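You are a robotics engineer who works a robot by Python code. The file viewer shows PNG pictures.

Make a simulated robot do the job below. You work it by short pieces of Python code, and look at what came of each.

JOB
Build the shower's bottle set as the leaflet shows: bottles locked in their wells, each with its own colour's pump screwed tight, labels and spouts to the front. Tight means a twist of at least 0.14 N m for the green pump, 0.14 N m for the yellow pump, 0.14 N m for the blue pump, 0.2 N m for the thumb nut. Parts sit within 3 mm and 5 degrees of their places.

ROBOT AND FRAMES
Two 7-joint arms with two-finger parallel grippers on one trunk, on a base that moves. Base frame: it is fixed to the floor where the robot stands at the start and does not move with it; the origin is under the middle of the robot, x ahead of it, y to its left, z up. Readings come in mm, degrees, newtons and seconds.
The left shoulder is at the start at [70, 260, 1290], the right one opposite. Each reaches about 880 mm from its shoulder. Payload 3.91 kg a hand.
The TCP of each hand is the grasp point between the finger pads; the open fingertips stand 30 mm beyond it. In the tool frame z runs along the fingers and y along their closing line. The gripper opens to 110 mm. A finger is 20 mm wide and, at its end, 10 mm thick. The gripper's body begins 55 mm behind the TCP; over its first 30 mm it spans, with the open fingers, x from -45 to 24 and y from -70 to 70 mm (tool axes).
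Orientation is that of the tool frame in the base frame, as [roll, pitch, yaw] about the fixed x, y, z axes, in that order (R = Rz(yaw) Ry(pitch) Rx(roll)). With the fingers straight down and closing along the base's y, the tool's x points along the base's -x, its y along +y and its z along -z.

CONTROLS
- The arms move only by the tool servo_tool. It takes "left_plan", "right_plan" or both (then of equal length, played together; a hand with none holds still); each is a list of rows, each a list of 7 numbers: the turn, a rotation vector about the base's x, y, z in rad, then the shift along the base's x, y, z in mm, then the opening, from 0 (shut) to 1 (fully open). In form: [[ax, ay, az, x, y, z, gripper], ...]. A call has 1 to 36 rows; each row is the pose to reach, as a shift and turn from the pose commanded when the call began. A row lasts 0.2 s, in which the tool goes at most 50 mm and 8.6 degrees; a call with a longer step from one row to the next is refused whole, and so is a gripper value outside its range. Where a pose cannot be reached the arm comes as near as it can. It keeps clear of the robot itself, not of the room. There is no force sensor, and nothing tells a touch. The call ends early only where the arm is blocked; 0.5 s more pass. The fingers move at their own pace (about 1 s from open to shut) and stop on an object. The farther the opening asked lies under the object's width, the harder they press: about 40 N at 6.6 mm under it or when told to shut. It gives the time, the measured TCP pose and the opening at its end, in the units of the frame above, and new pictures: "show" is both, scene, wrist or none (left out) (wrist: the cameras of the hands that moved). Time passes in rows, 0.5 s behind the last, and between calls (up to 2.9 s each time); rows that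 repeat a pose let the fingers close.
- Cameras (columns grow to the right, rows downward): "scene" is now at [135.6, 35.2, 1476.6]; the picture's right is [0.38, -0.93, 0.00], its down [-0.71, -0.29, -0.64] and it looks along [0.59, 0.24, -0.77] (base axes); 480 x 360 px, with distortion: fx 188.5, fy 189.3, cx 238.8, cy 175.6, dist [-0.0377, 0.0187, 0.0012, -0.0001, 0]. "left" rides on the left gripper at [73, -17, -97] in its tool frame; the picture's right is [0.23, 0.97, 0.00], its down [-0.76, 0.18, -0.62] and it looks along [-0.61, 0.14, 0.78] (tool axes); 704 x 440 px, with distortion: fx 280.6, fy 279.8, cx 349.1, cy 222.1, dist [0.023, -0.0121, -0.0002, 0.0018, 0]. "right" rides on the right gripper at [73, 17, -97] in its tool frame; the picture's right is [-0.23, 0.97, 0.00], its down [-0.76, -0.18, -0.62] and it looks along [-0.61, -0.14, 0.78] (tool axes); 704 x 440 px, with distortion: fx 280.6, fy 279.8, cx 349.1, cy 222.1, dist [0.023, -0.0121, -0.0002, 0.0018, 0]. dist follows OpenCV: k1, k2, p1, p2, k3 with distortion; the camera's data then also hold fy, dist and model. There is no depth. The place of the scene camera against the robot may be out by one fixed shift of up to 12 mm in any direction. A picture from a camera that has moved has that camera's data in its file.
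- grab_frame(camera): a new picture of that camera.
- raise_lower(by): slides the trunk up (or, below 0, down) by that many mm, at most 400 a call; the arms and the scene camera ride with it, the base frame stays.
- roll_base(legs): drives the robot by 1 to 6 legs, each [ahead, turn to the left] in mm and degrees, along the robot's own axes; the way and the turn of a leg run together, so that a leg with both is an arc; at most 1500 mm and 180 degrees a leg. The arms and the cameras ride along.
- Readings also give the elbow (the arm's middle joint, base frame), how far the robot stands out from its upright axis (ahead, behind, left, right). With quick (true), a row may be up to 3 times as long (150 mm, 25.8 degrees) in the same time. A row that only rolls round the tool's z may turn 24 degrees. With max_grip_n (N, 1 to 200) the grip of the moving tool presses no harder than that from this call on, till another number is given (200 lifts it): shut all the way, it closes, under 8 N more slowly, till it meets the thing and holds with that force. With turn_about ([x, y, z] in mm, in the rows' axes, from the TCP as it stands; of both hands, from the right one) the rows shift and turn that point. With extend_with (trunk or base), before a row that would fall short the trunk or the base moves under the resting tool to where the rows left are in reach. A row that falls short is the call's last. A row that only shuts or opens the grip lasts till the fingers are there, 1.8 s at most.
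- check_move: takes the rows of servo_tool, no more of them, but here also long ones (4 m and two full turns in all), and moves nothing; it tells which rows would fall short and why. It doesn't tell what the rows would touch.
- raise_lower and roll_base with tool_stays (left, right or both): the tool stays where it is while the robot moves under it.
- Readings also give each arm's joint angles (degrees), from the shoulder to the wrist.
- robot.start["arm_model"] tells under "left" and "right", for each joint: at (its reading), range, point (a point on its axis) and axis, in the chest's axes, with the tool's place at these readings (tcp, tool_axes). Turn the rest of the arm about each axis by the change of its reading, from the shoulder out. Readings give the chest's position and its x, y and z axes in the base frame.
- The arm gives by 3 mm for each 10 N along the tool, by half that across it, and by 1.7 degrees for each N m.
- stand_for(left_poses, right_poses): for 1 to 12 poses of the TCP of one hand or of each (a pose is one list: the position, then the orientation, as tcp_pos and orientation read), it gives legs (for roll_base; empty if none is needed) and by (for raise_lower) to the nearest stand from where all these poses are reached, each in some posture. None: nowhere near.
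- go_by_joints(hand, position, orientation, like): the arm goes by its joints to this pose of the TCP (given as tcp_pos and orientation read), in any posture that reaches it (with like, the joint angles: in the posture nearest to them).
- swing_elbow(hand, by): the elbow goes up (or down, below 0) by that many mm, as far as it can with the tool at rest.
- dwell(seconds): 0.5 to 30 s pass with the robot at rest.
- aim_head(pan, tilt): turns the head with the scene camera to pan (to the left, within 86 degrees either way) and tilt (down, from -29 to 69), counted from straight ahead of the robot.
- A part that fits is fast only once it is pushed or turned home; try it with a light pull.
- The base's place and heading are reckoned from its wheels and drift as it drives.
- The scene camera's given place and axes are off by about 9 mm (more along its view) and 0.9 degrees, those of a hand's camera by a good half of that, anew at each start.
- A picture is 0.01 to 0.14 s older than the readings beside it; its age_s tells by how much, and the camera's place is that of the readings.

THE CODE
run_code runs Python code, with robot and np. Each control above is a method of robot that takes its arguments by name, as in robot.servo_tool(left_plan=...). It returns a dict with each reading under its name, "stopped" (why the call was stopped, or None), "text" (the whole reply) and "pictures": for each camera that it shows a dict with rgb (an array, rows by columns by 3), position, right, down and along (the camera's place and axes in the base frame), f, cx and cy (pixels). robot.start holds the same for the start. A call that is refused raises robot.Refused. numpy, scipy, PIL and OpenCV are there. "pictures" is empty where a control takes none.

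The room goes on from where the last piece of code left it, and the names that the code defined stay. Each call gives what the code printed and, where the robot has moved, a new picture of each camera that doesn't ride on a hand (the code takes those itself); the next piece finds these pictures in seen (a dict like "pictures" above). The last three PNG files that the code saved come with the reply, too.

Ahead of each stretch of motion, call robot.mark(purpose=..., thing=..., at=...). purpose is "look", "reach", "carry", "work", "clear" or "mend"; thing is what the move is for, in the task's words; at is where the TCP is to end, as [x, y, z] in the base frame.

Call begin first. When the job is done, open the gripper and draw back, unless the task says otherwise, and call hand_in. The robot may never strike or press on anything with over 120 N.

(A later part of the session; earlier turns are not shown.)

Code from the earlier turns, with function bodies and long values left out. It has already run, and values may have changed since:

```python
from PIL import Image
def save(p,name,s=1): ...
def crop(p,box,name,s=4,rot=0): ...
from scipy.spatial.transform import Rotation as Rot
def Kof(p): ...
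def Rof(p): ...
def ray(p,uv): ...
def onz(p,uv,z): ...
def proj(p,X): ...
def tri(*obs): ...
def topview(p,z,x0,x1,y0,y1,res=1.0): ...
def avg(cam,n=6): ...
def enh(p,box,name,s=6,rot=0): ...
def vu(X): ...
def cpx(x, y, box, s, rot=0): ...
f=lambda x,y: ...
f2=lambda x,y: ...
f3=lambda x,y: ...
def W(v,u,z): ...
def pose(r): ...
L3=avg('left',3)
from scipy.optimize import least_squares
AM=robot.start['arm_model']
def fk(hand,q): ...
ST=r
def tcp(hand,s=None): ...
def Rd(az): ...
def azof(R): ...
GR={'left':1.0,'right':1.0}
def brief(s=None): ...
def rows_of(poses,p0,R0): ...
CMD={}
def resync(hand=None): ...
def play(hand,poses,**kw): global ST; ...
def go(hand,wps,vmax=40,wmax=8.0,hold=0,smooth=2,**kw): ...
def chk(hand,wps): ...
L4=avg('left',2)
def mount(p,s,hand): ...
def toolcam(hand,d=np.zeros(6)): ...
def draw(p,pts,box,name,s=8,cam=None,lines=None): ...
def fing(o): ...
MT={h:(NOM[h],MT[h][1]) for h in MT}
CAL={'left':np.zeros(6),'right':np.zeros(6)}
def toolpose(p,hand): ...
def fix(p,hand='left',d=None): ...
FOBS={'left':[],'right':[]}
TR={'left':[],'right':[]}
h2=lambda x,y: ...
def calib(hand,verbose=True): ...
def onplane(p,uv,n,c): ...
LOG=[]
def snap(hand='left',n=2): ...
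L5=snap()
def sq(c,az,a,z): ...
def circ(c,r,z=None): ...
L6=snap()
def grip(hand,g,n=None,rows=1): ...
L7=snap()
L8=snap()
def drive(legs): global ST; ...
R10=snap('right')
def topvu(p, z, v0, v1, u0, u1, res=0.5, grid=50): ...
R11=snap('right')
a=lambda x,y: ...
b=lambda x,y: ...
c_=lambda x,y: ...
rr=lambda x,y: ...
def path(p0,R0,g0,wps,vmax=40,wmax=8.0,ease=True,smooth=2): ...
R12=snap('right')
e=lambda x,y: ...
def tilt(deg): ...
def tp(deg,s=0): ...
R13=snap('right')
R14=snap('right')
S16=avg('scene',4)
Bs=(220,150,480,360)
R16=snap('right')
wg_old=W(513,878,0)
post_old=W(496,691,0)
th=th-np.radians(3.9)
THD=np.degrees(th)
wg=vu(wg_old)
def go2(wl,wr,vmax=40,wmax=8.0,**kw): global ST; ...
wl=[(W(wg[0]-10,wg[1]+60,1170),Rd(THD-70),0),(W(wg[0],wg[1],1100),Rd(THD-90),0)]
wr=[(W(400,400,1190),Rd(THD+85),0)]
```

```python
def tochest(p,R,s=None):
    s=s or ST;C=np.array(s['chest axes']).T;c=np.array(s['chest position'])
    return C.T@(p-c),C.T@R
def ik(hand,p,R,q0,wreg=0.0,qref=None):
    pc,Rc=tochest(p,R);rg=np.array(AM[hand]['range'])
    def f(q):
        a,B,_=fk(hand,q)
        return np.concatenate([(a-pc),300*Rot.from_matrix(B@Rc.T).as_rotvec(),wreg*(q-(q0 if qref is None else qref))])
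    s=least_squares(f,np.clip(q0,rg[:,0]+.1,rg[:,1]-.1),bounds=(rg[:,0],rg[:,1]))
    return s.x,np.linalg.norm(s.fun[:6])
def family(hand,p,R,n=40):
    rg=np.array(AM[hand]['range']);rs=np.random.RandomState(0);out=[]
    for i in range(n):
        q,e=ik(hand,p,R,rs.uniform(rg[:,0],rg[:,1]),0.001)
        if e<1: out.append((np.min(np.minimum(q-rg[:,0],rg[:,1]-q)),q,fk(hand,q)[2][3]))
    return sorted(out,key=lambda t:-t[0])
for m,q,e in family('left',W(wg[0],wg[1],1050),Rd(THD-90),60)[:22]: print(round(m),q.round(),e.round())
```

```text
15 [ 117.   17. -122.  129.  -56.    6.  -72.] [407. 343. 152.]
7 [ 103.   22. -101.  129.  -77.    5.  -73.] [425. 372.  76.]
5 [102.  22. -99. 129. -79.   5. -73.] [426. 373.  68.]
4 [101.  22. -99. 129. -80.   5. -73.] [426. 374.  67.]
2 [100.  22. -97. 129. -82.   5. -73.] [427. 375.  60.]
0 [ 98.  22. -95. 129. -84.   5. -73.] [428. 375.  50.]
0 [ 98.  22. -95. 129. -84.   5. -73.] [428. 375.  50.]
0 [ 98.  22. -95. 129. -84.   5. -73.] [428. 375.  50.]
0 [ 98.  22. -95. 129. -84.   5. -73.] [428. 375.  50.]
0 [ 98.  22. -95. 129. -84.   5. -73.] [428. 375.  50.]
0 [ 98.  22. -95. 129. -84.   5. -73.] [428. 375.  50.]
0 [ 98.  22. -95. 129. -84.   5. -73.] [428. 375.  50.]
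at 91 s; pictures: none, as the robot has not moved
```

```python
def best(hand,p,R,q0):
    pc,Rc=tochest(p,R);rg=np.array(AM[hand]['range']);mid=rg.mean(1);hw=(rg[:,1]-rg[:,0])/2
    def f(q):
        a,B,_=fk(hand,q);m=np.minimum(q-rg[:,0],rg[:,1]-q)[:6]
        return np.concatenate([(a-pc),300*Rot.from_matrix(B@Rc.T).as_rotvec(),0.3*np.exp(-m/12)])
    s=least_squares(f,q0,bounds=(rg[:,0],rg[:,1]));return s.x,np.linalg.norm(s.fun[:6])
q0=np.array([117,17,-122,129,-56,6,-72.])
for n,v,u,z,az in [('wg',452,911,960,-90),('wg',452,911,1100,-90),('wg',452,911,1170,-90),('wb',450,775,960,90),('wb',450,775,1170,90),('yel',570,945,955,66),('blue',600,805,955,170),('rack',685,890,1010,180),('rack',685,770,1010,180),('rack',685,770,1170,180),('lpost',452,960,1010,180)]:
    q,e=best('left',W(v,u,z),Rd(THD+az),q0);print('L',n,z,az,q.round(),round(e,1))
q0=np.array([100,15,-110,110,-60,0,-60.])
for n,v,u,z,az in [('bar',450,745,1000,90),('lpost',452,960,1010,180),('rpost',448,723,1010,180),('nut',430,440,885,180),('ghead',430,160,885,180),('wg',452,911,1060,180)]:
    q,e=best('right',W(v,u,z),Rd(THD+az),q0);print('R',n,z,az,q.round(),round(e,1))
```

```text
L wg 960 -90 [ 102.   16. -122.  124.  -60.   -6.  -77.] 0.0
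L wg 1100 -90 [ 124.   18. -119.  130.  -57.   14.  -72.] 0.0
L wg 1170 -90 [ 134.   20. -117.  128.  -56.   26.  -73.] 0.0
L wb 960 90 [ 100.   -4. -118.  110.  -60.    1.  112.] 0.0
L wb 1170 90 [ 131.    0. -111.  114.  -54.   30.  116.] 0.0
L yel 955 66 [ 100.   20. -122.   99.  -60.    5.   54.] 0.0
L blue 955 170 [ 112.  -12. -147.   90.  -29.   20. -172.] 35.2
L rack 1010 180 [ 115.   -2. -147.   84.  -33.   26. -172.] 63.9
L rack 1010 180 [ 111.  -15. -147.   67.  -32.   37. -172.] 33.3
L rack 1170 180 [ 127.  -14. -147.   67.  -30.   54. -172.] 26.8
L lpost 1010 180 [ 110.   25. -123.  130.  -60.   -1. -170.] 0.0
R bar 1000 90 [ 107.   -1. -117.  115.  -58.    5.  -67.] 0.0
R lpost 1010 180 [  90.  -23.  -92.   76.  -84.    0. -172.] 31.4
R rpost 1010 180 [ 109.    2. -118.  118.  -57.    5. -157.] 0.0
R nut 885 180 [  80.   42. -109.  134.  -84.  -27. -172.] 67.0
R ghead 885 180 [  93.   55. -137.  135.  -84.  -43. -172.] 216.2
R wg 1060 180 [ 109.  -22. -105.   85.  -69.   19. -162.] 0.0
at 91 s; pictures: none, as the robot has not moved
```

```python
qa=np.array(ST['left_joint angles']);tgt=W(wg[0]-5,wg[1]+10,1130)
qb,e=best('left',tgt,Rd(THD-90),np.array([117,17,-122,129,-56,6,-72.]));print(qb)
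C=np.array(ST['chest axes']).T;c0=np.array(ST['chest position'])
for t in np.linspace(0,1,9):
    p,R,pts=fk('left',qa+(qb-qa)*t)
    print(round(t,2),vu(C@p+c0).round(),'tilt',round(np.degrees(np.arccos(-R[2,2]))),'bottom',vu(C@(p+R[:,2]*96)+c0).round(),'elbow',vu(C@pts[3]+c0).round())
```

```text
[ 128.78   20.28 -118.66  131.35  -56.27   18.63  -72.09]
0.0 [ 390. 1208. 1300.] tilt 0 bottom [ 390. 1208. 1204.] elbow [ 140. 1272. 1582.]
0.12 [ 371. 1244. 1255.] tilt 16 bottom [ 382. 1221. 1163.] elbow [  86. 1344. 1500.]
0.25 [ 379. 1228. 1196.] tilt 30 bottom [ 396. 1183. 1113.] elbow [  83. 1391. 1402.]
0.38 [ 408. 1167. 1153.] tilt 42 bottom [ 421. 1104. 1081.] elbow [ 131. 1409. 1316.]
0.5 [ 435. 1079. 1136.] tilt 48 bottom [ 437. 1008. 1071.] elbow [ 215. 1398. 1269.]
0.62 [ 444.  991. 1135.] tilt 46 bottom [ 432.  922. 1069.] elbow [ 310. 1360. 1272.]
0.75 [ 436.  926. 1135.] tilt 37 bottom [ 417.  871. 1058.] elbow [ 388. 1299. 1325.]
0.88 [ 431.  901. 1128.] tilt 21 bottom [ 415.  870. 1038.] elbow [ 426. 1221. 1411.]
1.0 [ 447.  921. 1130.] tilt 0 bottom [ 447.  921. 1034.] elbow [ 416. 1134. 1506.]
at 91 s; pictures: none, as the robot has not moved
```

```python
robot.mark(purpose='carry',thing='lock bar',at=list(W(400,400,1190)))
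go('right',wr,vmax=40)
def gbj(hand,p,R,like):
    global ST
    ST=robot.go_by_joints(hand=hand,position=[float(x) for x in p],orientation=[float(x) for x in Rot.from_matrix(R).as_euler('xyz',degrees=True)],like=[float(x) for x in like])
    CMD[hand]=(p,R)
    if ST['stopped'] or np.linalg.norm(tcp(hand)[0]-p)>5: print('!!',ST['text']);resync(hand)
robot.mark(purpose='carry',thing='green bottle',at=list(W(wg[0],wg[1],960)))
gbj('left',W(wg[0],wg[1],1140),Rd(THD-90),qb)
brief();L17=snap();save(L17,'a.png',2)
```

```text
Traceback (most recent call last):
  File "code46", line 10, in <module>
    gbj('left',W(wg[0],wg[1],1140),Rd(THD-90),qb)
    ~~~^^^^^^^^^^^^^^^^^^^^^^^^^^^^^^^^^^^^^^^^^^
  File "code46", line 6, in gbj
    ST=robot.go_by_joints(hand=hand,position=[float(x) for x in p],orientation=[float(x) for x in Rot.from_matrix(R).as_euler('xyz',degrees=True)],like=[float(x) for x in like])
Refused: it found no way there; nothing moved
at 93 s; pictures: scene
```

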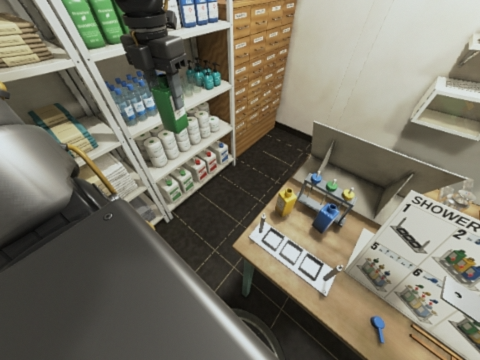

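```python
done=False
for (v,u,z,az) in [(452,911,1120,-90),(452,950,1130,-90),(430,1000,1130,-90),(452,911,1200,-90),(430,1000,1200,-90),(430,1060,1120,-90),(430,1060,1150,-45),(430,1100,1150,0),(430,1150,1100,-45)]:
    q,e=best('left',W(v,u,z),Rd(THD+az),qb)
    try:
        gbj('left',W(v,u,z),Rd(THD+az),q);done=True;print('went',v,u,z,az,q);break
    except robot.Refused as ex: print(v,u,z,az,q.round(),ex)
brief()
if done: L17=snap();save(L17,'a.png',2)
```

```text
452 911 1120 -90 [ 127.   19. -119.  130.  -56.   17.  -72.] it found no way there; nothing moved
452 950 1130 -90 [ 129.   25. -120.  132.  -58.   18.  -76.] it found no way there; nothing moved
430 1000 1130 -90 [ 132.   33. -124.  139.  -59.   17.  -79.] it found no way there; nothing moved
452 911 1200 -90 [ 138.   20. -117.  127.  -56.   31.  -74.] it found no way there; nothing moved
430 1000 1200 -90 [ 142.   34. -121.  135.  -60.   30.  -82.] it found no way there; nothing moved
430 1060 1120 -90 [ 133.   43. -127.  139.  -64.   16.  -90.] it found no way there; nothing moved
430 1060 1150 -45 [ 138.   43. -127.  138.  -64.   21.  -45.] it found no way there; nothing moved
430 1100 1150 0 [ 140.   49. -130.  137.  -68.   22.   -9.] it found no way there; nothing moved
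430 1150 1100 -45 [ 134.   58. -133.  135.  -72.   13.  -64.] it found no way there; nothing moved
left vu [ 389.41 1207.63 1300.4 ] az 13.72 zaxis [-0.  0.] open 45.4 q [2.8, 139.4, 12.0, 123.5, -67.0, 47.2, -27.8]
right vu [ 401.79  400.61 1190.3 ] az 85.12 zaxis [0.3  0.02] open 39.2 q [148.2, 56.5, -126.9, 138.0, -77.9, 29.7, -100.9]
t 93.2 stopped None base (array([ 49.97, 771.26]), np.float64(-0.5823809470754755)) chest z 1289.1 {}
at 93 s; pictures: scene
```

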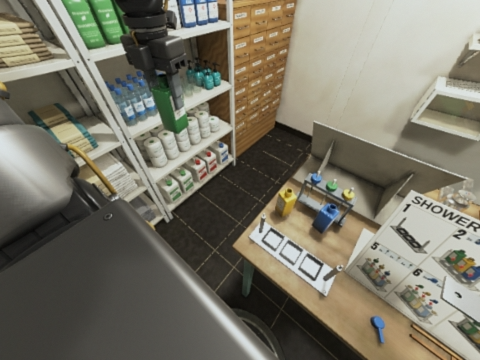

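```python
p=W(452,911,1140);R=Rd(THD-90)
try:
    ST=robot.go_by_joints(hand='left',position=[float(x) for x in p],orientation=[float(x) for x in Rot.from_matrix(R).as_euler('xyz',degrees=True)])
    CMD['left']=(p,R);brief()
except robot.Refused as ex:
    print(ex)
    for A,Bp in [((400,1170,1080,-30),(440,1050,1100,-70)),((380,1170,1040,-30),(430,1080,1060,-70)),((380,1200,1000,-30),(400,1150,1020,-50)),((400,1150,1100,-30),(452,911,1120,-90))]:
        q1,e1=best('left',W(*A[:3]),Rd(THD+A[3]),np.array([-30,130,0,120,-50,10,-60.]));q2,e2=best('left',W(*Bp[:3]),Rd(THD+Bp[3]),qb)
        print(A,Bp,q1.round(),q2.round(),round(e1),round(e2))
        for t in np.linspace(0,1,5):
            p,R,pts=fk('left',q1+(q2-q1)*t);print('  ',vu(C@p+c0).round(),round(np.degrees(np.arccos(min(1,-R[2,2])))))
```

```text
it found no way there; nothing moved
(400, 1170, 1080, -30) (440, 1050, 1100, -70) [-33. 126.  21. 138. -56.   8. -52.] [ 128.   41. -126.  137.  -64.   12.  -70.] 0 0
   [ 400. 1170. 1080.] 0
   [ 363. 1204. 1061.] 16
   [ 382. 1096. 1030.] 34
   [ 403. 1002. 1048.] 31
   [ 440. 1050. 1100.] 0
(380, 1170, 1040, -30) (430, 1080, 1060, -70) [-38. 127.  15. 141. -50.  -2. -52.] [ 122.   47. -128.  138.  -65.    5.  -74.] 0 0
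   [ 380. 1170. 1040.] 0
   [ 342. 1215. 1030.] 12
   [ 355. 1119.  994.] 28
   [ 385. 1032. 1005.] 27
   [ 430. 1080. 1060.] 0
(380, 1200, 1000, -30) (400, 1150, 1020, -50) [-42. 122.  11. 136. -49.  -6. -61.] [ 118.   61. -131.  139.  -70.   -2.  -68.] 0 0
   [ 380. 1200. 1000.] 0
   [ 330. 1251. 1001.] 6
   [ 328. 1181.  964.] 18
   [ 360. 1112.  967.] 19
   [ 400. 1150. 1020.] 0
(400, 1150, 1100, -30) (452, 911, 1120, -90) [-32. 129.  25. 140. -57.  11. -47.] [ 127.   19. -119.  130.  -56.   17.  -72.] 0 0
   [ 400. 1150. 1100.] 0
   [ 384. 1172. 1078.] 24
   [ 420. 1025. 1065.] 47
   [ 418.  886. 1096.] 41
   [ 452.  911. 1120.] 0
at 93 s; pictures: scene
```

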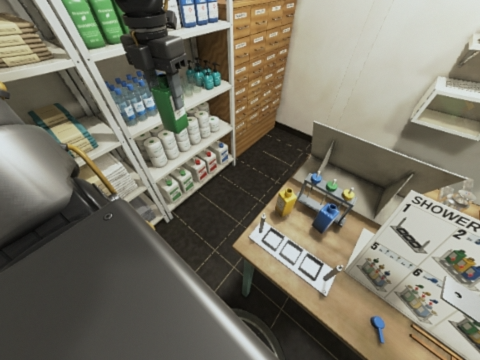

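```python
qa=np.array(ST['left_joint angles']);cands=[]
for v,u,z in [(430,1100,1090),(430,1150,1050),(420,1200,1020),(400,1250,1000),(400,1300,980),(400,1350,960),(430,1300,1040),(430,1400,1040)]:
    for j1 in (60,80,100,120):
        pc,Rc=tochest(W(v,u,z),Rd(THD-45));rg=np.array(AM['left']['range'])
        def f(q):
            a,B,_=fk('left',q);return np.concatenate([a-pc,300*Rot.from_matrix(B@Rc.T).as_rotvec(),[0.05*(q[0]-j1)]])
        s=least_squares(f,[j1,60,-100,125,-70,0,-60],bounds=(rg[:,0]+3,rg[:,1]-3));q=s.x
        if np.linalg.norm(s.fun[:6])>1: continue
        tl=[];zz=[]
        for t in np.linspace(0,1,11):
            p,R,pts=fk('left',qa+(q-qa)*t);tl.append(np.degrees(np.arccos(min(1,-R[2,2]))));zz.append((C@p+c0)[2])
        print(v,u,z,q.round(),'tilt',round(max(tl)),'minz',round(min(zz)));cands.append((v,u,z,q))
```

```text
430 1100 1090 [ 115.   55. -108.  138.  -81.   12.  -52.] tilt 29 minz 1074
430 1100 1090 [ 115.   55. -108.  138.  -81.   12.  -52.] tilt 29 minz 1074
430 1100 1090 [ 115.   55. -108.  138.  -81.   12.  -52.] tilt 29 minz 1074
430 1100 1090 [ 120.   54. -115.  138.  -77.   11.  -53.] tilt 31 minz 1073
430 1150 1050 [ 111.   63. -112.  134.  -81.    5.  -65.] tilt 25 minz 1040
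430 1150 1050 [ 111.   63. -112.  134.  -81.    5.  -65.] tilt 25 minz 1040
430 1150 1050 [ 111.   63. -112.  134.  -81.    5.  -65.] tilt 25 minz 1040
430 1150 1050 [ 120.   60. -125.  134.  -74.    5.  -65.] tilt 28 minz 1037
420 1200 1020 [ 108.   71. -114.  129.  -81.    0.  -77.] tilt 20 minz 1015
420 1200 1020 [ 108.   71. -114.  130.  -81.    0.  -77.] tilt 20 minz 1015
420 1200 1020 [ 108.   71. -114.  130.  -81.    0.  -77.] tilt 20 minz 1015
420 1200 1020 [ 120.   68. -131.  130.  -74.    0.  -77.] tilt 25 minz 1011
400 1250 1000 [ 107.   79. -115.  126.  -81.   -3.  -89.] tilt 17 minz 1000
400 1250 1000 [ 107.   79. -115.  126.  -81.   -3.  -89.] tilt 17 minz 1000
400 1250 1000 [ 107.   79. -115.  126.  -81.   -3.  -89.] tilt 17 minz 1000
400 1250 1000 [ 120.   78. -132.  126.  -76.   -2.  -89.] tilt 21 minz 995
400 1300 980 [  92.   84. -102.  116.  -81.   -4. -103.] tilt 14 minz 980
400 1300 980 [  92.   84. -102.  116.  -81.   -4. -103.] tilt 14 minz 980
400 1300 980 [ 100.   84. -111.  116.  -80.   -4. -102.] tilt 15 minz 980
400 1300 980 [ 120.   82. -134.  117.  -75.   -3. -102.] tilt 20 minz 979
400 1350 960 [  60.   86.  -71.  106.  -80.   -5. -116.] tilt 11 minz 960
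400 1350 960 [  80.   86.  -93.  106.  -78.   -4. -115.] tilt 13 minz 960
400 1350 960 [ 100.   86. -115.  106.  -76.   -3. -115.] tilt 16 minz 960
400 1350 960 [ 120.   85. -137.  107.  -73.   -2. -114.] tilt 20 minz 960
430 1300 1040 [ 131.   77. -137.  114.  -81.    5. -101.] tilt 24 minz 1025
430 1300 1040 [ 131.   77. -137.  114.  -81.    5. -101.] tilt 24 minz 1025
430 1300 1040 [ 131.   77. -137.  114.  -81.    5. -101.] tilt 24 minz 1025
430 1300 1040 [ 131.   77. -137.  114.  -81.    5. -101.] tilt 24 minz 1025
at 93 s; pictures: none, as the robot has not moved
```

```python
done=False
for i in (0,4,8,12,16,20):
    v,u,z,q=cands[i]
    try:
        gbj('left',W(v,u,z),Rd(THD-45),q);done=True;print('went',v,u,z,q);break
    except robot.Refused as ex: print(v,u,z,q.round(),ex)
brief()
```

```text
430 1100 1090 [ 115.   55. -108.  138.  -81.   12.  -52.] it found no way there; nothing moved
430 1150 1050 [ 111.   63. -112.  134.  -81.    5.  -65.] it found no way there; nothing moved
420 1200 1020 [ 108.   71. -114.  129.  -81.    0.  -77.] it found no way there; nothing moved
400 1250 1000 [ 107.   79. -115.  126.  -81.   -3.  -89.] it found no way there; nothing moved
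400 1300 980 [  92.   84. -102.  116.  -81.   -4. -103.] it found no way there; nothing moved
400 1350 960 [  60.   86.  -71.  106.  -80.   -5. -116.] it found no way there; nothing moved
left vu [ 389.41 1207.63 1300.4 ] az 13.72 zaxis [-0.  0.] open 45.4 q [2.8, 139.4, 12.0, 123.5, -67.0, 47.2, -27.8]
right vu [ 401.79  400.61 1190.3 ] az 85.12 zaxis [0.3  0.02] open 39.2 q [148.2, 56.5, -126.9, 138.0, -77.9, 29.7, -100.9]
t 93.2 stopped None base (array([ 49.97, 771.26]), np.float64(-0.5823809470754755)) chest z 1289.1 {}
at 93 s; pictures: scene
```

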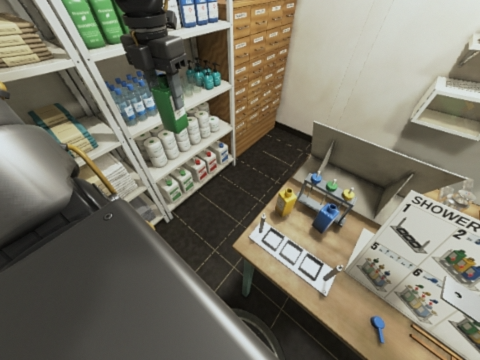

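```python
pA=W(400,1230,1020)
q1,e1=best('left',pA,Rd(THD-45),np.array([-30,130,0,120,-50,10,-60.]));print(q1,e1)
robot.mark(purpose='carry',thing='green bottle',at=list(W(wg[0],wg[1],960)))
try:
    gbj('left',pA,Rd(THD-45),q1);print('by joints')
except robot.Refused as ex:
    print(ex);go('left',[(pA,Rd(THD-45),0)],vmax=45)
brief()
```

```text
[-35.65 119.37  10.21 129.99 -53.15   0.99 -82.24] 0.0001825201026692827
by joints
left vu [ 400.62 1230.24 1019.9 ] az 314.92 zaxis [0.12 0.16] open 45.4 q [-35.4, 119.5, 9.5, 130.0, -52.7, 0.7, -82.3]
right vu [ 402.14  400.25 1190.4 ] az 85.02 zaxis [-0.11  0.09] open 39.2 q [148.0, 56.5, -126.9, 137.6, -78.0, 29.9, -101.3]
t 95.2 stopped None base (array([ 49.97, 771.26]), np.float64(-0.5823809470754755)) chest z 1289.2 {}
at 95 s; pictures: scene
```

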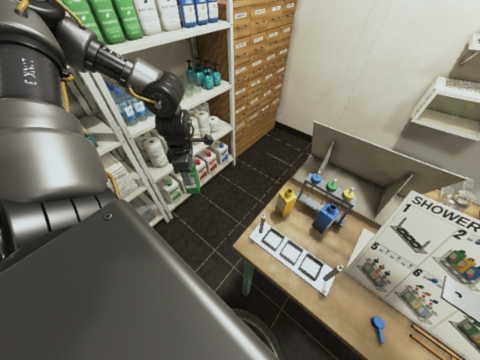

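```python
def ikj(hand,p,R,j,val,q0,mg=2,w=0.05):
    pc,Rc=tochest(p,R);rg=np.array(AM[hand]['range'])
    def f(q):
        a,B,_=fk(hand,q);return np.concatenate([a-pc,300*Rot.from_matrix(B@Rc.T).as_rotvec(),[w*(q[j]-val)]])
    s=least_squares(f,np.clip(q0,rg[:,0]+mg+.1,rg[:,1]-mg-.1),bounds=(rg[:,0]+mg,rg[:,1]-mg));return s.x,np.linalg.norm(s.fun[:6])
def maxtilt(qa,qb):
    return max(np.degrees(np.arccos(min(1,-fk('left',qa+(qb-qa)*t)[1][2,2]))) for t in np.linspace(0,1,11))
qa=np.array(ST['left_joint angles']);cands=[]
for v,u,z in [(430,1100,1050),(420,1170,1020),(400,1230,1020),(400,1230,980),(380,1280,960),(350,1300,930)]:
    for j1 in (20,50,80,110):
        q,e=ikj('left',W(v,u,z),Rd(THD-45),0,j1,[j1,70,-j1,125,-70,0,-80])
        if e<1: print(v,u,z,q.round(),round(maxtilt(qa,q),1));cands.append((maxtilt(qa,q),v,u,z,q))
for val in (-60,-70,-80):
    q,e=ikj('left',pA,Rd(THD-45),4,val,qa);print('swing',q.round(),round(e,1),fk('left',q)[2][3].round(),[round(maxtilt(q,c[4]),1) for c in cands[::2]])
```

```text
430 1100 1050 [ 106.   55. -105.  137.  -82.    5.  -53.] 21.9
430 1100 1050 [ 106.   55. -105.  137.  -82.    5.  -53.] 21.9
430 1100 1050 [ 106.   55. -105.  137.  -82.    5.  -53.] 21.9
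430 1100 1050 [ 110.   54. -111.  137.  -78.    4.  -53.] 23.4
420 1170 1020 [ 103.   67. -108.  133.  -82.   -0.  -70.] 14.6
420 1170 1020 [ 103.   67. -108.  133.  -82.   -0.  -70.] 14.6
420 1170 1020 [ 103.   67. -108.  133.  -82.   -0.  -70.] 14.6
420 1170 1020 [ 110.   66. -118.  133.  -78.   -0.  -70.] 16.4
400 1230 1020 [ 113.   77. -118.  130.  -82.    0.  -83.] 11.0
400 1230 1020 [ 113.   77. -118.  130.  -82.    0.  -83.] 11.0
400 1230 1020 [ 113.   77. -118.  130.  -82.    0.  -83.] 11.0
400 1230 1020 [ 113.   77. -118.  130.  -82.    0.  -83.] 11.0
400 1230 980 [ 89.  77. -99. 127. -82.  -6. -86.] 6.9
400 1230 980 [ 89.  77. -99. 127. -82.  -6. -86.] 6.9
400 1230 980 [ 89.  77. -99. 127. -82.  -6. -86.] 6.9
400 1230 980 [ 110.   75. -126.  127.  -74.   -6.  -85.] 11.1
380 1280 960 [ 56.  84. -68. 121. -82.  -8. -99.] 4.4
380 1280 960 [ 57.  84. -68. 121. -82.  -8. -99.] 4.4
380 1280 960 [ 80.  85. -94. 121. -79.  -8. -99.] 4.3
380 1280 960 [ 110.   84. -127.  122.  -74.   -7.  -98.] 6.8
350 1300 930 [  20.   89.  -41.  120.  -73.  -11. -105.] 4.1
350 1300 930 [  50.   89.  -71.  120.  -72.  -11. -105.] 4.7
350 1300 930 [  80.   89. -102.  120.  -71.  -11. -105.] 5.2
350 1300 930 [ 110.   89. -133.  120.  -70.  -11. -105.] 5.2
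swing [-38. 115.  17. 130. -60.   1. -82.] 0.0 [197. 599. 114.] [np.float64(21.3), np.float64(21.3), np.float64(13.9), np.float64(13.9), np.float64(10.2), np.float64(10.2), np.float64(6.4), np.float64(6.5), np.float64(3.7), np.float64(3.5), np.float64(3.4), np.float64(4.3)]
swing [-46. 109.  32. 130. -70.   0. -83.] 0.0 [187. 613.  77.] [np.float64(20.6), np.float64(20.6), np.float64(13.1), np.float64(13.1), np.float64(9.0), np.float64(9.0), np.float64(5.8), np.float64(5.8), np.float64(3.2), np.float64(3.0), np.float64(2.9), np.float64(3.7)]
swing [-62. 104.  55. 130. -80.   0. -83.] 0.0 [180. 621.  38.] [np.float64(20.3), np.float64(20.3), np.float64(12.7), np.float64(12.7), np.float64(8.0), np.float64(8.0), np.float64(5.1), np.float64(5.1), np.float64(3.5), np.float64(3.3), np.float64(2.9), np.float64(3.9)]
at 95 s; pictures: none, as the robot has not moved
```

```python
done=False
for i in (0,4,8,15,12,19,18,22):
    tl,v,u,z,q=cands[i]
    try:
        gbj('left',W(v,u,z),Rd(THD-45),q);done=True;print('went',v,u,z,q,tl);break
    except robot.Refused as ex: print(v,u,z,q.round(),round(tl),ex)
brief()
```

```text
430 1100 1050 [ 106.   55. -105.  137.  -82.    5.  -53.] 22 it found no way there; nothing moved
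420 1170 1020 [ 103.   67. -108.  133.  -82.   -0.  -70.] 15 it found no way there; nothing moved
400 1230 1020 [ 113.   77. -118.  130.  -82.    0.  -83.] 11 it found no way there; nothing moved
went 400 1230 980 [ 110.     75.4  -125.53  127.08  -74.07   -5.62  -85.17] 11.129272748511866
left vu [ 400.03 1229.62  980.6 ] az 315.02 zaxis [0. 0.] open 45.4 q [105.8, 76.2, -120.4, 127.0, -75.7, -5.9, -85.3]
right vu [ 400.72  400.87 1192.1 ] az 85.02 zaxis [-0.11  0.09] open 39.2 q [148.6, 56.3, -128.0, 137.6, -77.3, 29.8, -101.3]
t 100.4 stopped None base (array([ 49.97, 771.26]), np.float64(-0.5823809470754755)) chest z 1289.9 {}
at 100 s; pictures: scene
```

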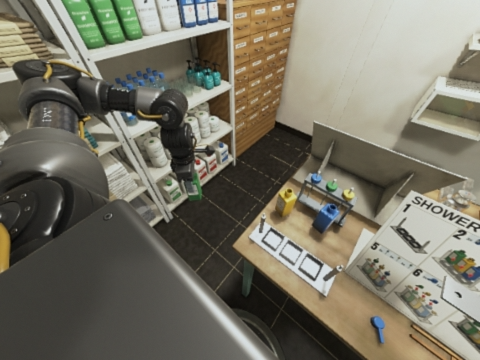

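```python
wl=[(W(440,1090,1112),Rd(THD-65),0),(W(wg[0],wg[1]+20,1112),Rd(THD-88),0),(W(wg[0],wg[1],1090),Rd(THD-90),0)]
c=chk('left',wl+[(W(wg[0],wg[1],960),Rd(THD-90),0)])
if 'every row' in c['text']:
    go('left',wl,vmax=40);brief();L17=snap();save(L17,'a.png',2)
```

```text
every row is in reach
left vu [ 452.82  912.23 1089.7 ] az 270.02 zaxis [-0.13  0.18] open 45.4 q [117.4, 20.1, -112.5, 129.6, -64.4, 12.2, -72.4]
right vu [ 400.83  400.95 1191.9 ] az 85.02 zaxis [-0.11  0.09] open 39.2 q [148.5, 56.3, -128.0, 137.7, -77.3, 29.8, -101.3]
t 103.1 stopped None base (array([ 49.97, 771.26]), np.float64(-0.5823809470754755)) chest z 1290.2 {}
cmd [ 452.09  910.86 1090.  ] meas [ 452.82  912.23 1089.7 ] fromcam [ 452.29  911.68 1090.56] rot meas [0.18 0.13 0.02] rot cam [0.27 0.06 0.07]
at 103 s; pictures: scene, a.png
```

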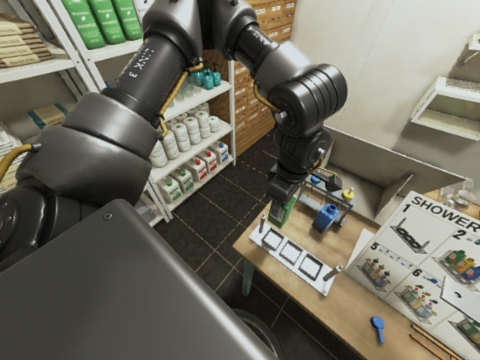

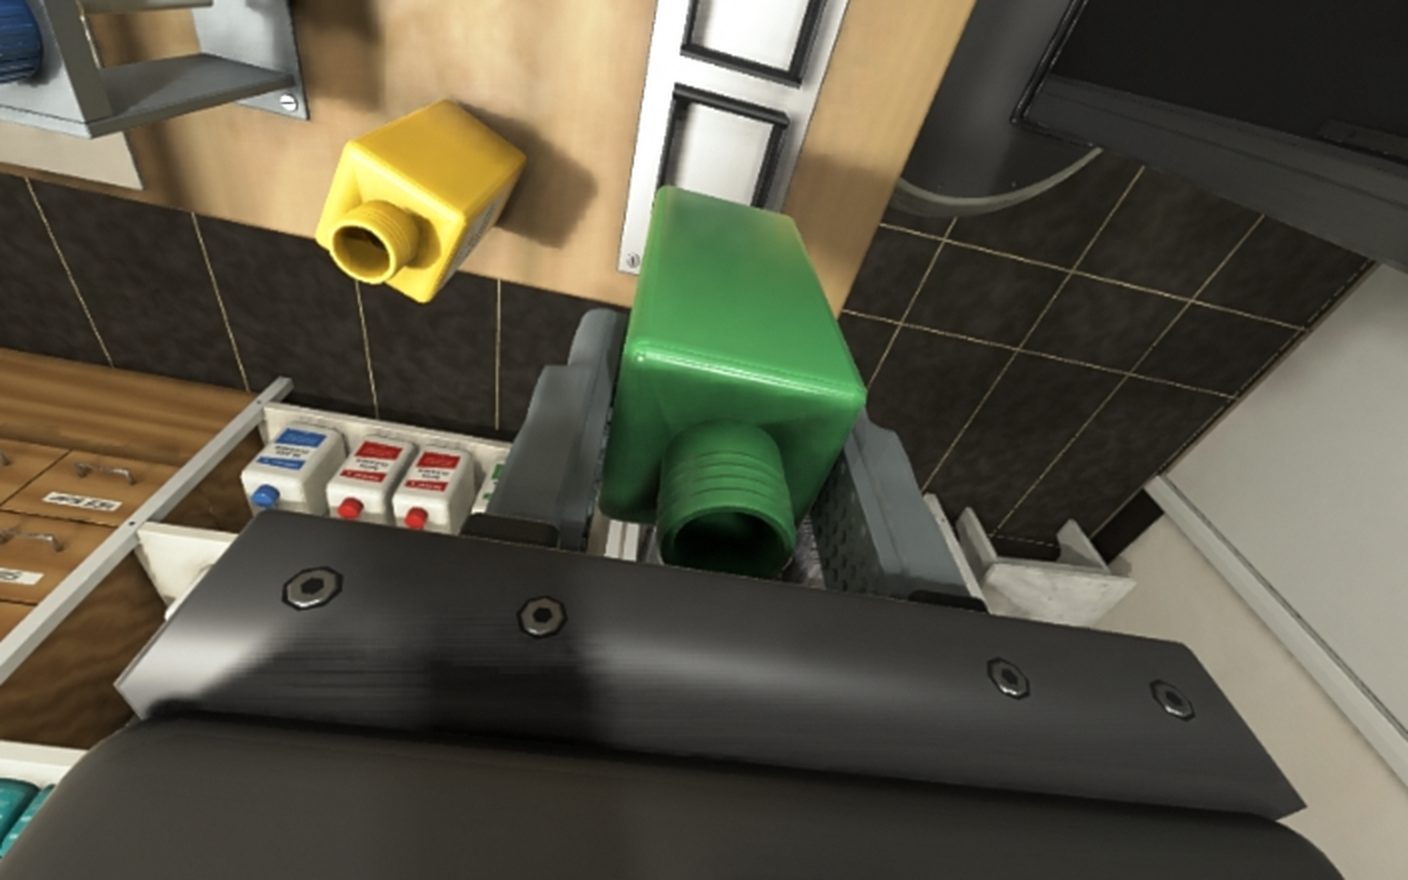

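```python
def blend(p,hand,cmd,meas,wc=0.4):
    t,R=toolpose(p,hand);w=(1-wc)/2
    tt=wc*cmd[0]+w*meas[0]+w*t
    RR=Rot.from_matrix([cmd[1],meas[1],R]).mean([wc*0.5,w,w]).as_matrix()
    Rc=RR@MT[hand][1]
    p.update(position=tt+RR@MT[hand][0],right=Rc[:,0],down=Rc[:,1],along=Rc[:,2],cmd=cmd)
for p,lg in zip([L5,L6,L7,L8,R10,R11,R12,R13,R14,R16,L17],LOG): blend(p,lg[0],lg[1],lg[2],0.0 if p is R12 else 0.4)
def snap(hand='left',n=2,wc=0.4):
    p=avg(hand,n);t,R=toolpose(p,hand);m,Rm=tcp(hand)
    LOG.append((hand,CMD[hand],(m,Rm),(t,R)));c=CMD[hand]
    print('cmd',vu(c[0]),'meas-cmd',vu(m-c[0]),'cam-cmd',vu(t-c[0]),'rot',vu(np.degrees(Rot.from_matrix(Rm@c[1].T).as_rotvec())),vu(np.degrees(Rot.from_matrix(R@c[1].T).as_rotvec())),'open',ST[hand+'_opening'],'j7',ST[hand+'_joint angles'][6])
    blend(p,hand,c,(m,Rm),wc);return p
B17=(300,0,440,150);crop(L17,B17,'a.png',9)
crop(L17,(270,140,490,290),'b.png',6)
crop(L17,(130,30,280,165),'c.png',8)
```

```text
at 103 s; pictures: a.png, b.png, c.png
```

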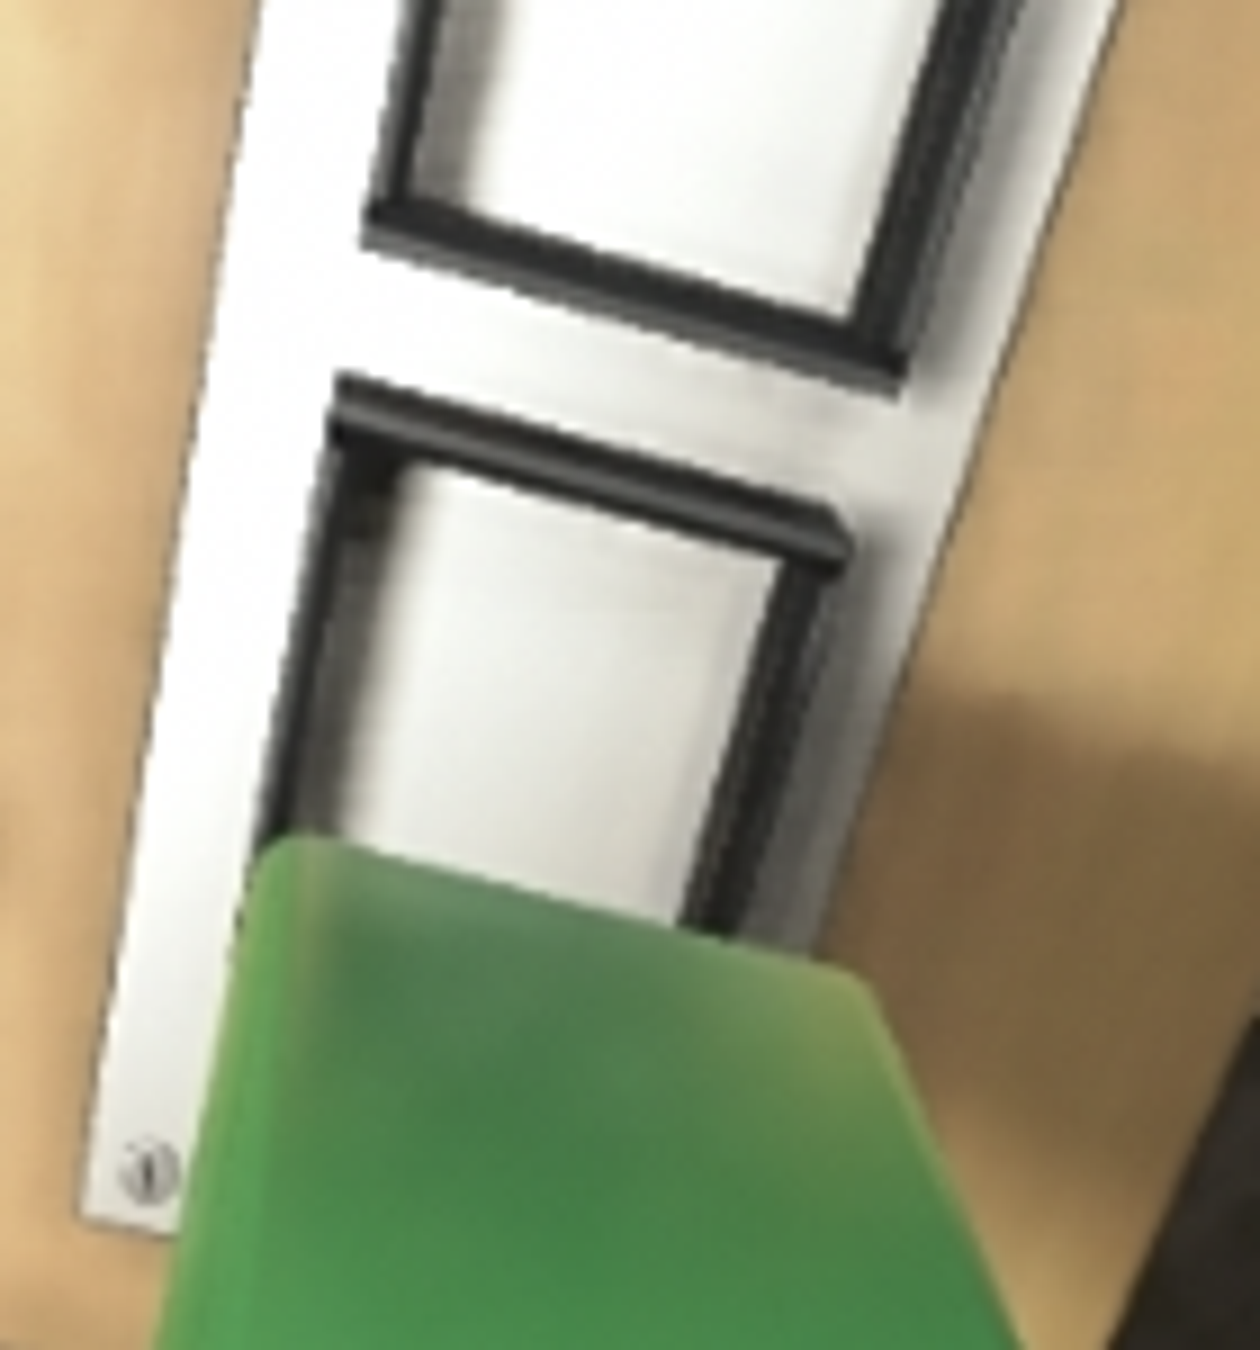

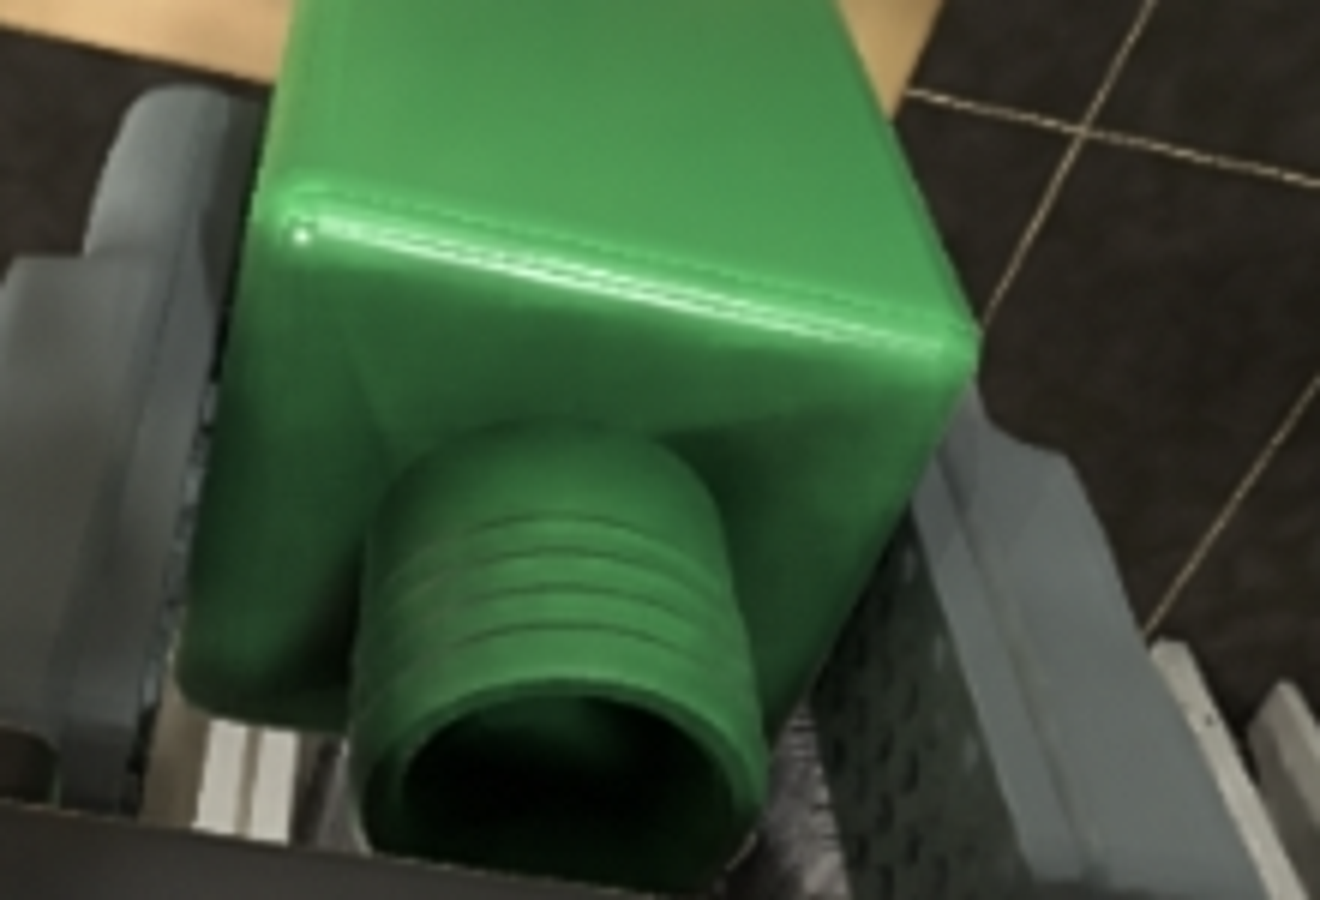

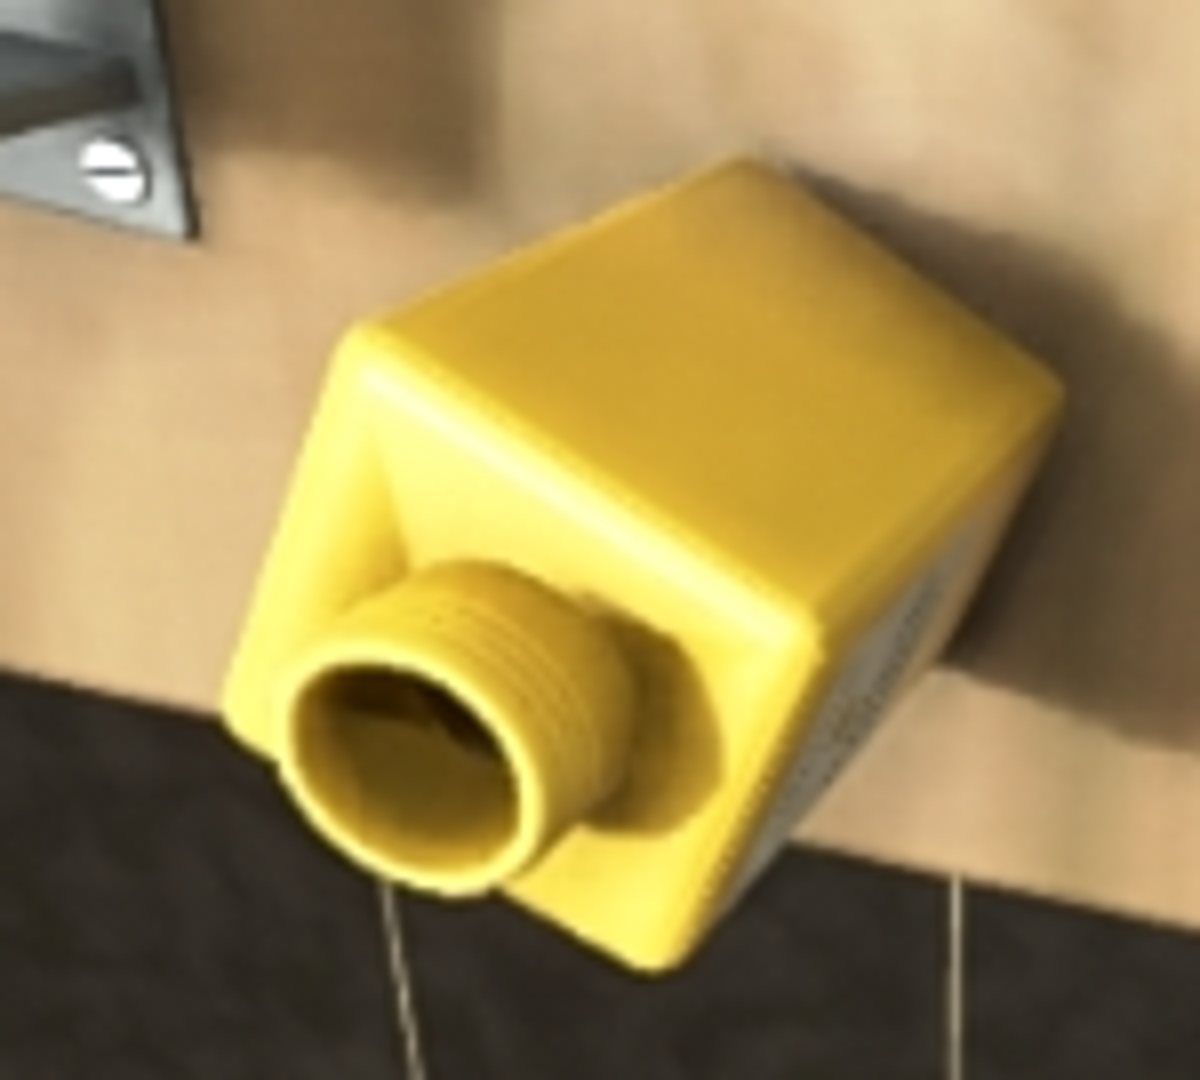

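```python
B5=(230,60,490,290);k=lambda x,y:cpx(x,y,B5,5)
TR['left']=[[(L3,h2(494,94)),(L4,h2(673,449)),(L8,h2(778,127))],[(L3,h2(650,295)),(L4,h2(838,106))],
 [(L3,h2(749,62)),(L4,h2(512,160)),(L5,k(197,390))],[(L3,h2(735,73)),(L4,h2(535,169)),(L5,k(262,368)),(L8,h2(586,47))],
 [(L4,h2(358,234)),(L6,k(168,452)),(L7,k(66,673))],[(L4,h2(356,254)),(L7,k(108,735)),(L8,h2(533,209))],[(L4,h2(195,25)),(L5,h2(279,358)),(L8,h2(387,127))],
 [(L3,h2(897,103)),(L5,h2(291,159))],[(L3,h2(903,121)),(L5,h2(270,127))]]
FOBS['left']+=[(1,-22.7,k(417,487)),(1,-29.15,k(352,473)),(1,29.15,k(945,597)),(-1,29.15,k(876,738))]
calib('left')
F17=fix(L17);k17=lambda x,y:cpx(x,y,B17,9)
for z in (880,884):
    print(z,[vu(onz(F17,k17(*q),z))[:2] for q in [(360,245),(897,400),(333,400),(853,540)]])
print([vu(onz(F17,k17(*q),864))[:2] for q in [(338,372),(822,503),(82,1217),(255,0),(1125,0),(810,950),(845,318),(780,563),(677,925)]])
ct=toolcam('left',CAL['left'])
print([onplane(ct,k17(*q),[0,0,1],92) for q in [(330,838),(830,962)]])
print([onplane(ct,k17(*q),[1,0,0],23) for q in [(330,838),(830,962),(255,870),(155,1340),(872,990),(1020,1340)]])
```

```text
cal [-1.62 -3.45  2.96 -0.13 -0.26  0.08  9.56 29.93] sd [0.49 0.41 0.83 0.08 0.12 0.18 0.19 0.7 ]
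res [-0.4 -0.9  0.7 -0.3 -0.5  0.2 -0.4 -0.1  0.5  0.7  0.4 -1.9 -0.9 -0.7 -1.   0.6 -1.2 -0.9  0.  -1.   3.2 -0.5  0.5  0.4  2.6  0.9  1.9  0.9 -2.3
 -0.1 -1.4  2.4  1.5  0.1  0.3  0.1  0.5  0.9  2.  -0.5  0.5  0.3  0.9 -0.4  1.4  2.  -0.8 -0.4 -0.3 -1.2  1.1  1.8 -2.  -0.5 -0.3 -0.5 -1.   0.6
  1.5  0.1 -0.5 -0.7  0.9  0.4 -0.3 -0.2 -0.6  0.5  0.1  0.4 -1.  -0.7  0.4  0.7 -1.2 -0.6 -0.4 -0.2 -2.  -0.9 -0.5 -0.2]
[ 620.44 -528.84  985.03]
[ 732.78 -423.03  910.08]
[ 574.77 -402.    882.46]
[ 582.89 -409.56  879.59]
[ 469.07 -408.76  875.63]
[ 464.01 -417.74  878.77]
[ 460.04 -305.93  873.36]
[ 566.97 -301.78  880.37]
[ 575.03 -293.55  880.75]
880 [array([475.71, 863.35]), array([419.87, 863.76]), array([475.71, 876.56]), array([420.14, 876.52])]
884 [array([475.67, 863.04]), array([420.56, 863.44]), array([475.68, 876.08]), array([420.84, 876.04])]
[array([475.84, 875.91]), array([421.83, 875.85]), array([489.7 , 973.59]), array([490.04, 847.58]), array([406.53, 828.44]), array([408.21, 920.76]), array([424.87, 859.33]), array([424.51, 882.36]), array([424.75, 921.58])]
[array([ 24.6 , -17.44,  92.  ]), array([24.47, 18.62, 92.  ])]
[array([ 23.  , -17.34,  98.35]), array([23.  , 19.85, 97.84]), array([ 23.  , -22.04,  86.08]), array([ 23.  , -22.17,  11.16]), array([23.  , 22.42, 93.21]), array([23.  , 22.43, 33.56])]
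at 103 s; pictures: none, as the robot has not moved
```

```python
RW=Rd(THD-90)
go('left',[(W(448.2,904.8,1030),RW,0,30),(W(448.2,904.8,987),RW,0,20)])
L18=snap();F18=fix(L18)
B18=(300,30,440,150)
draw(L18,[],B18,'a.png',10,F18,[sq(W(448.3,903.5,0),THD,54,884),sq(W(448.3,903.5,0),THD,54,864)])
crop(L18,B18,'b.png',10)
```

```text
cmd [448.2 904.8 987. ] meas-cmd [ 1.32 -0.57  0.5 ] cam-cmd [-0.22  0.12  2.44] rot [ 0.   -0.2   0.02] [ 0.06 -0.13  0.05] open 45.4 j7 -73.5
at 106 s; pictures: scene, a.png, b.png
```

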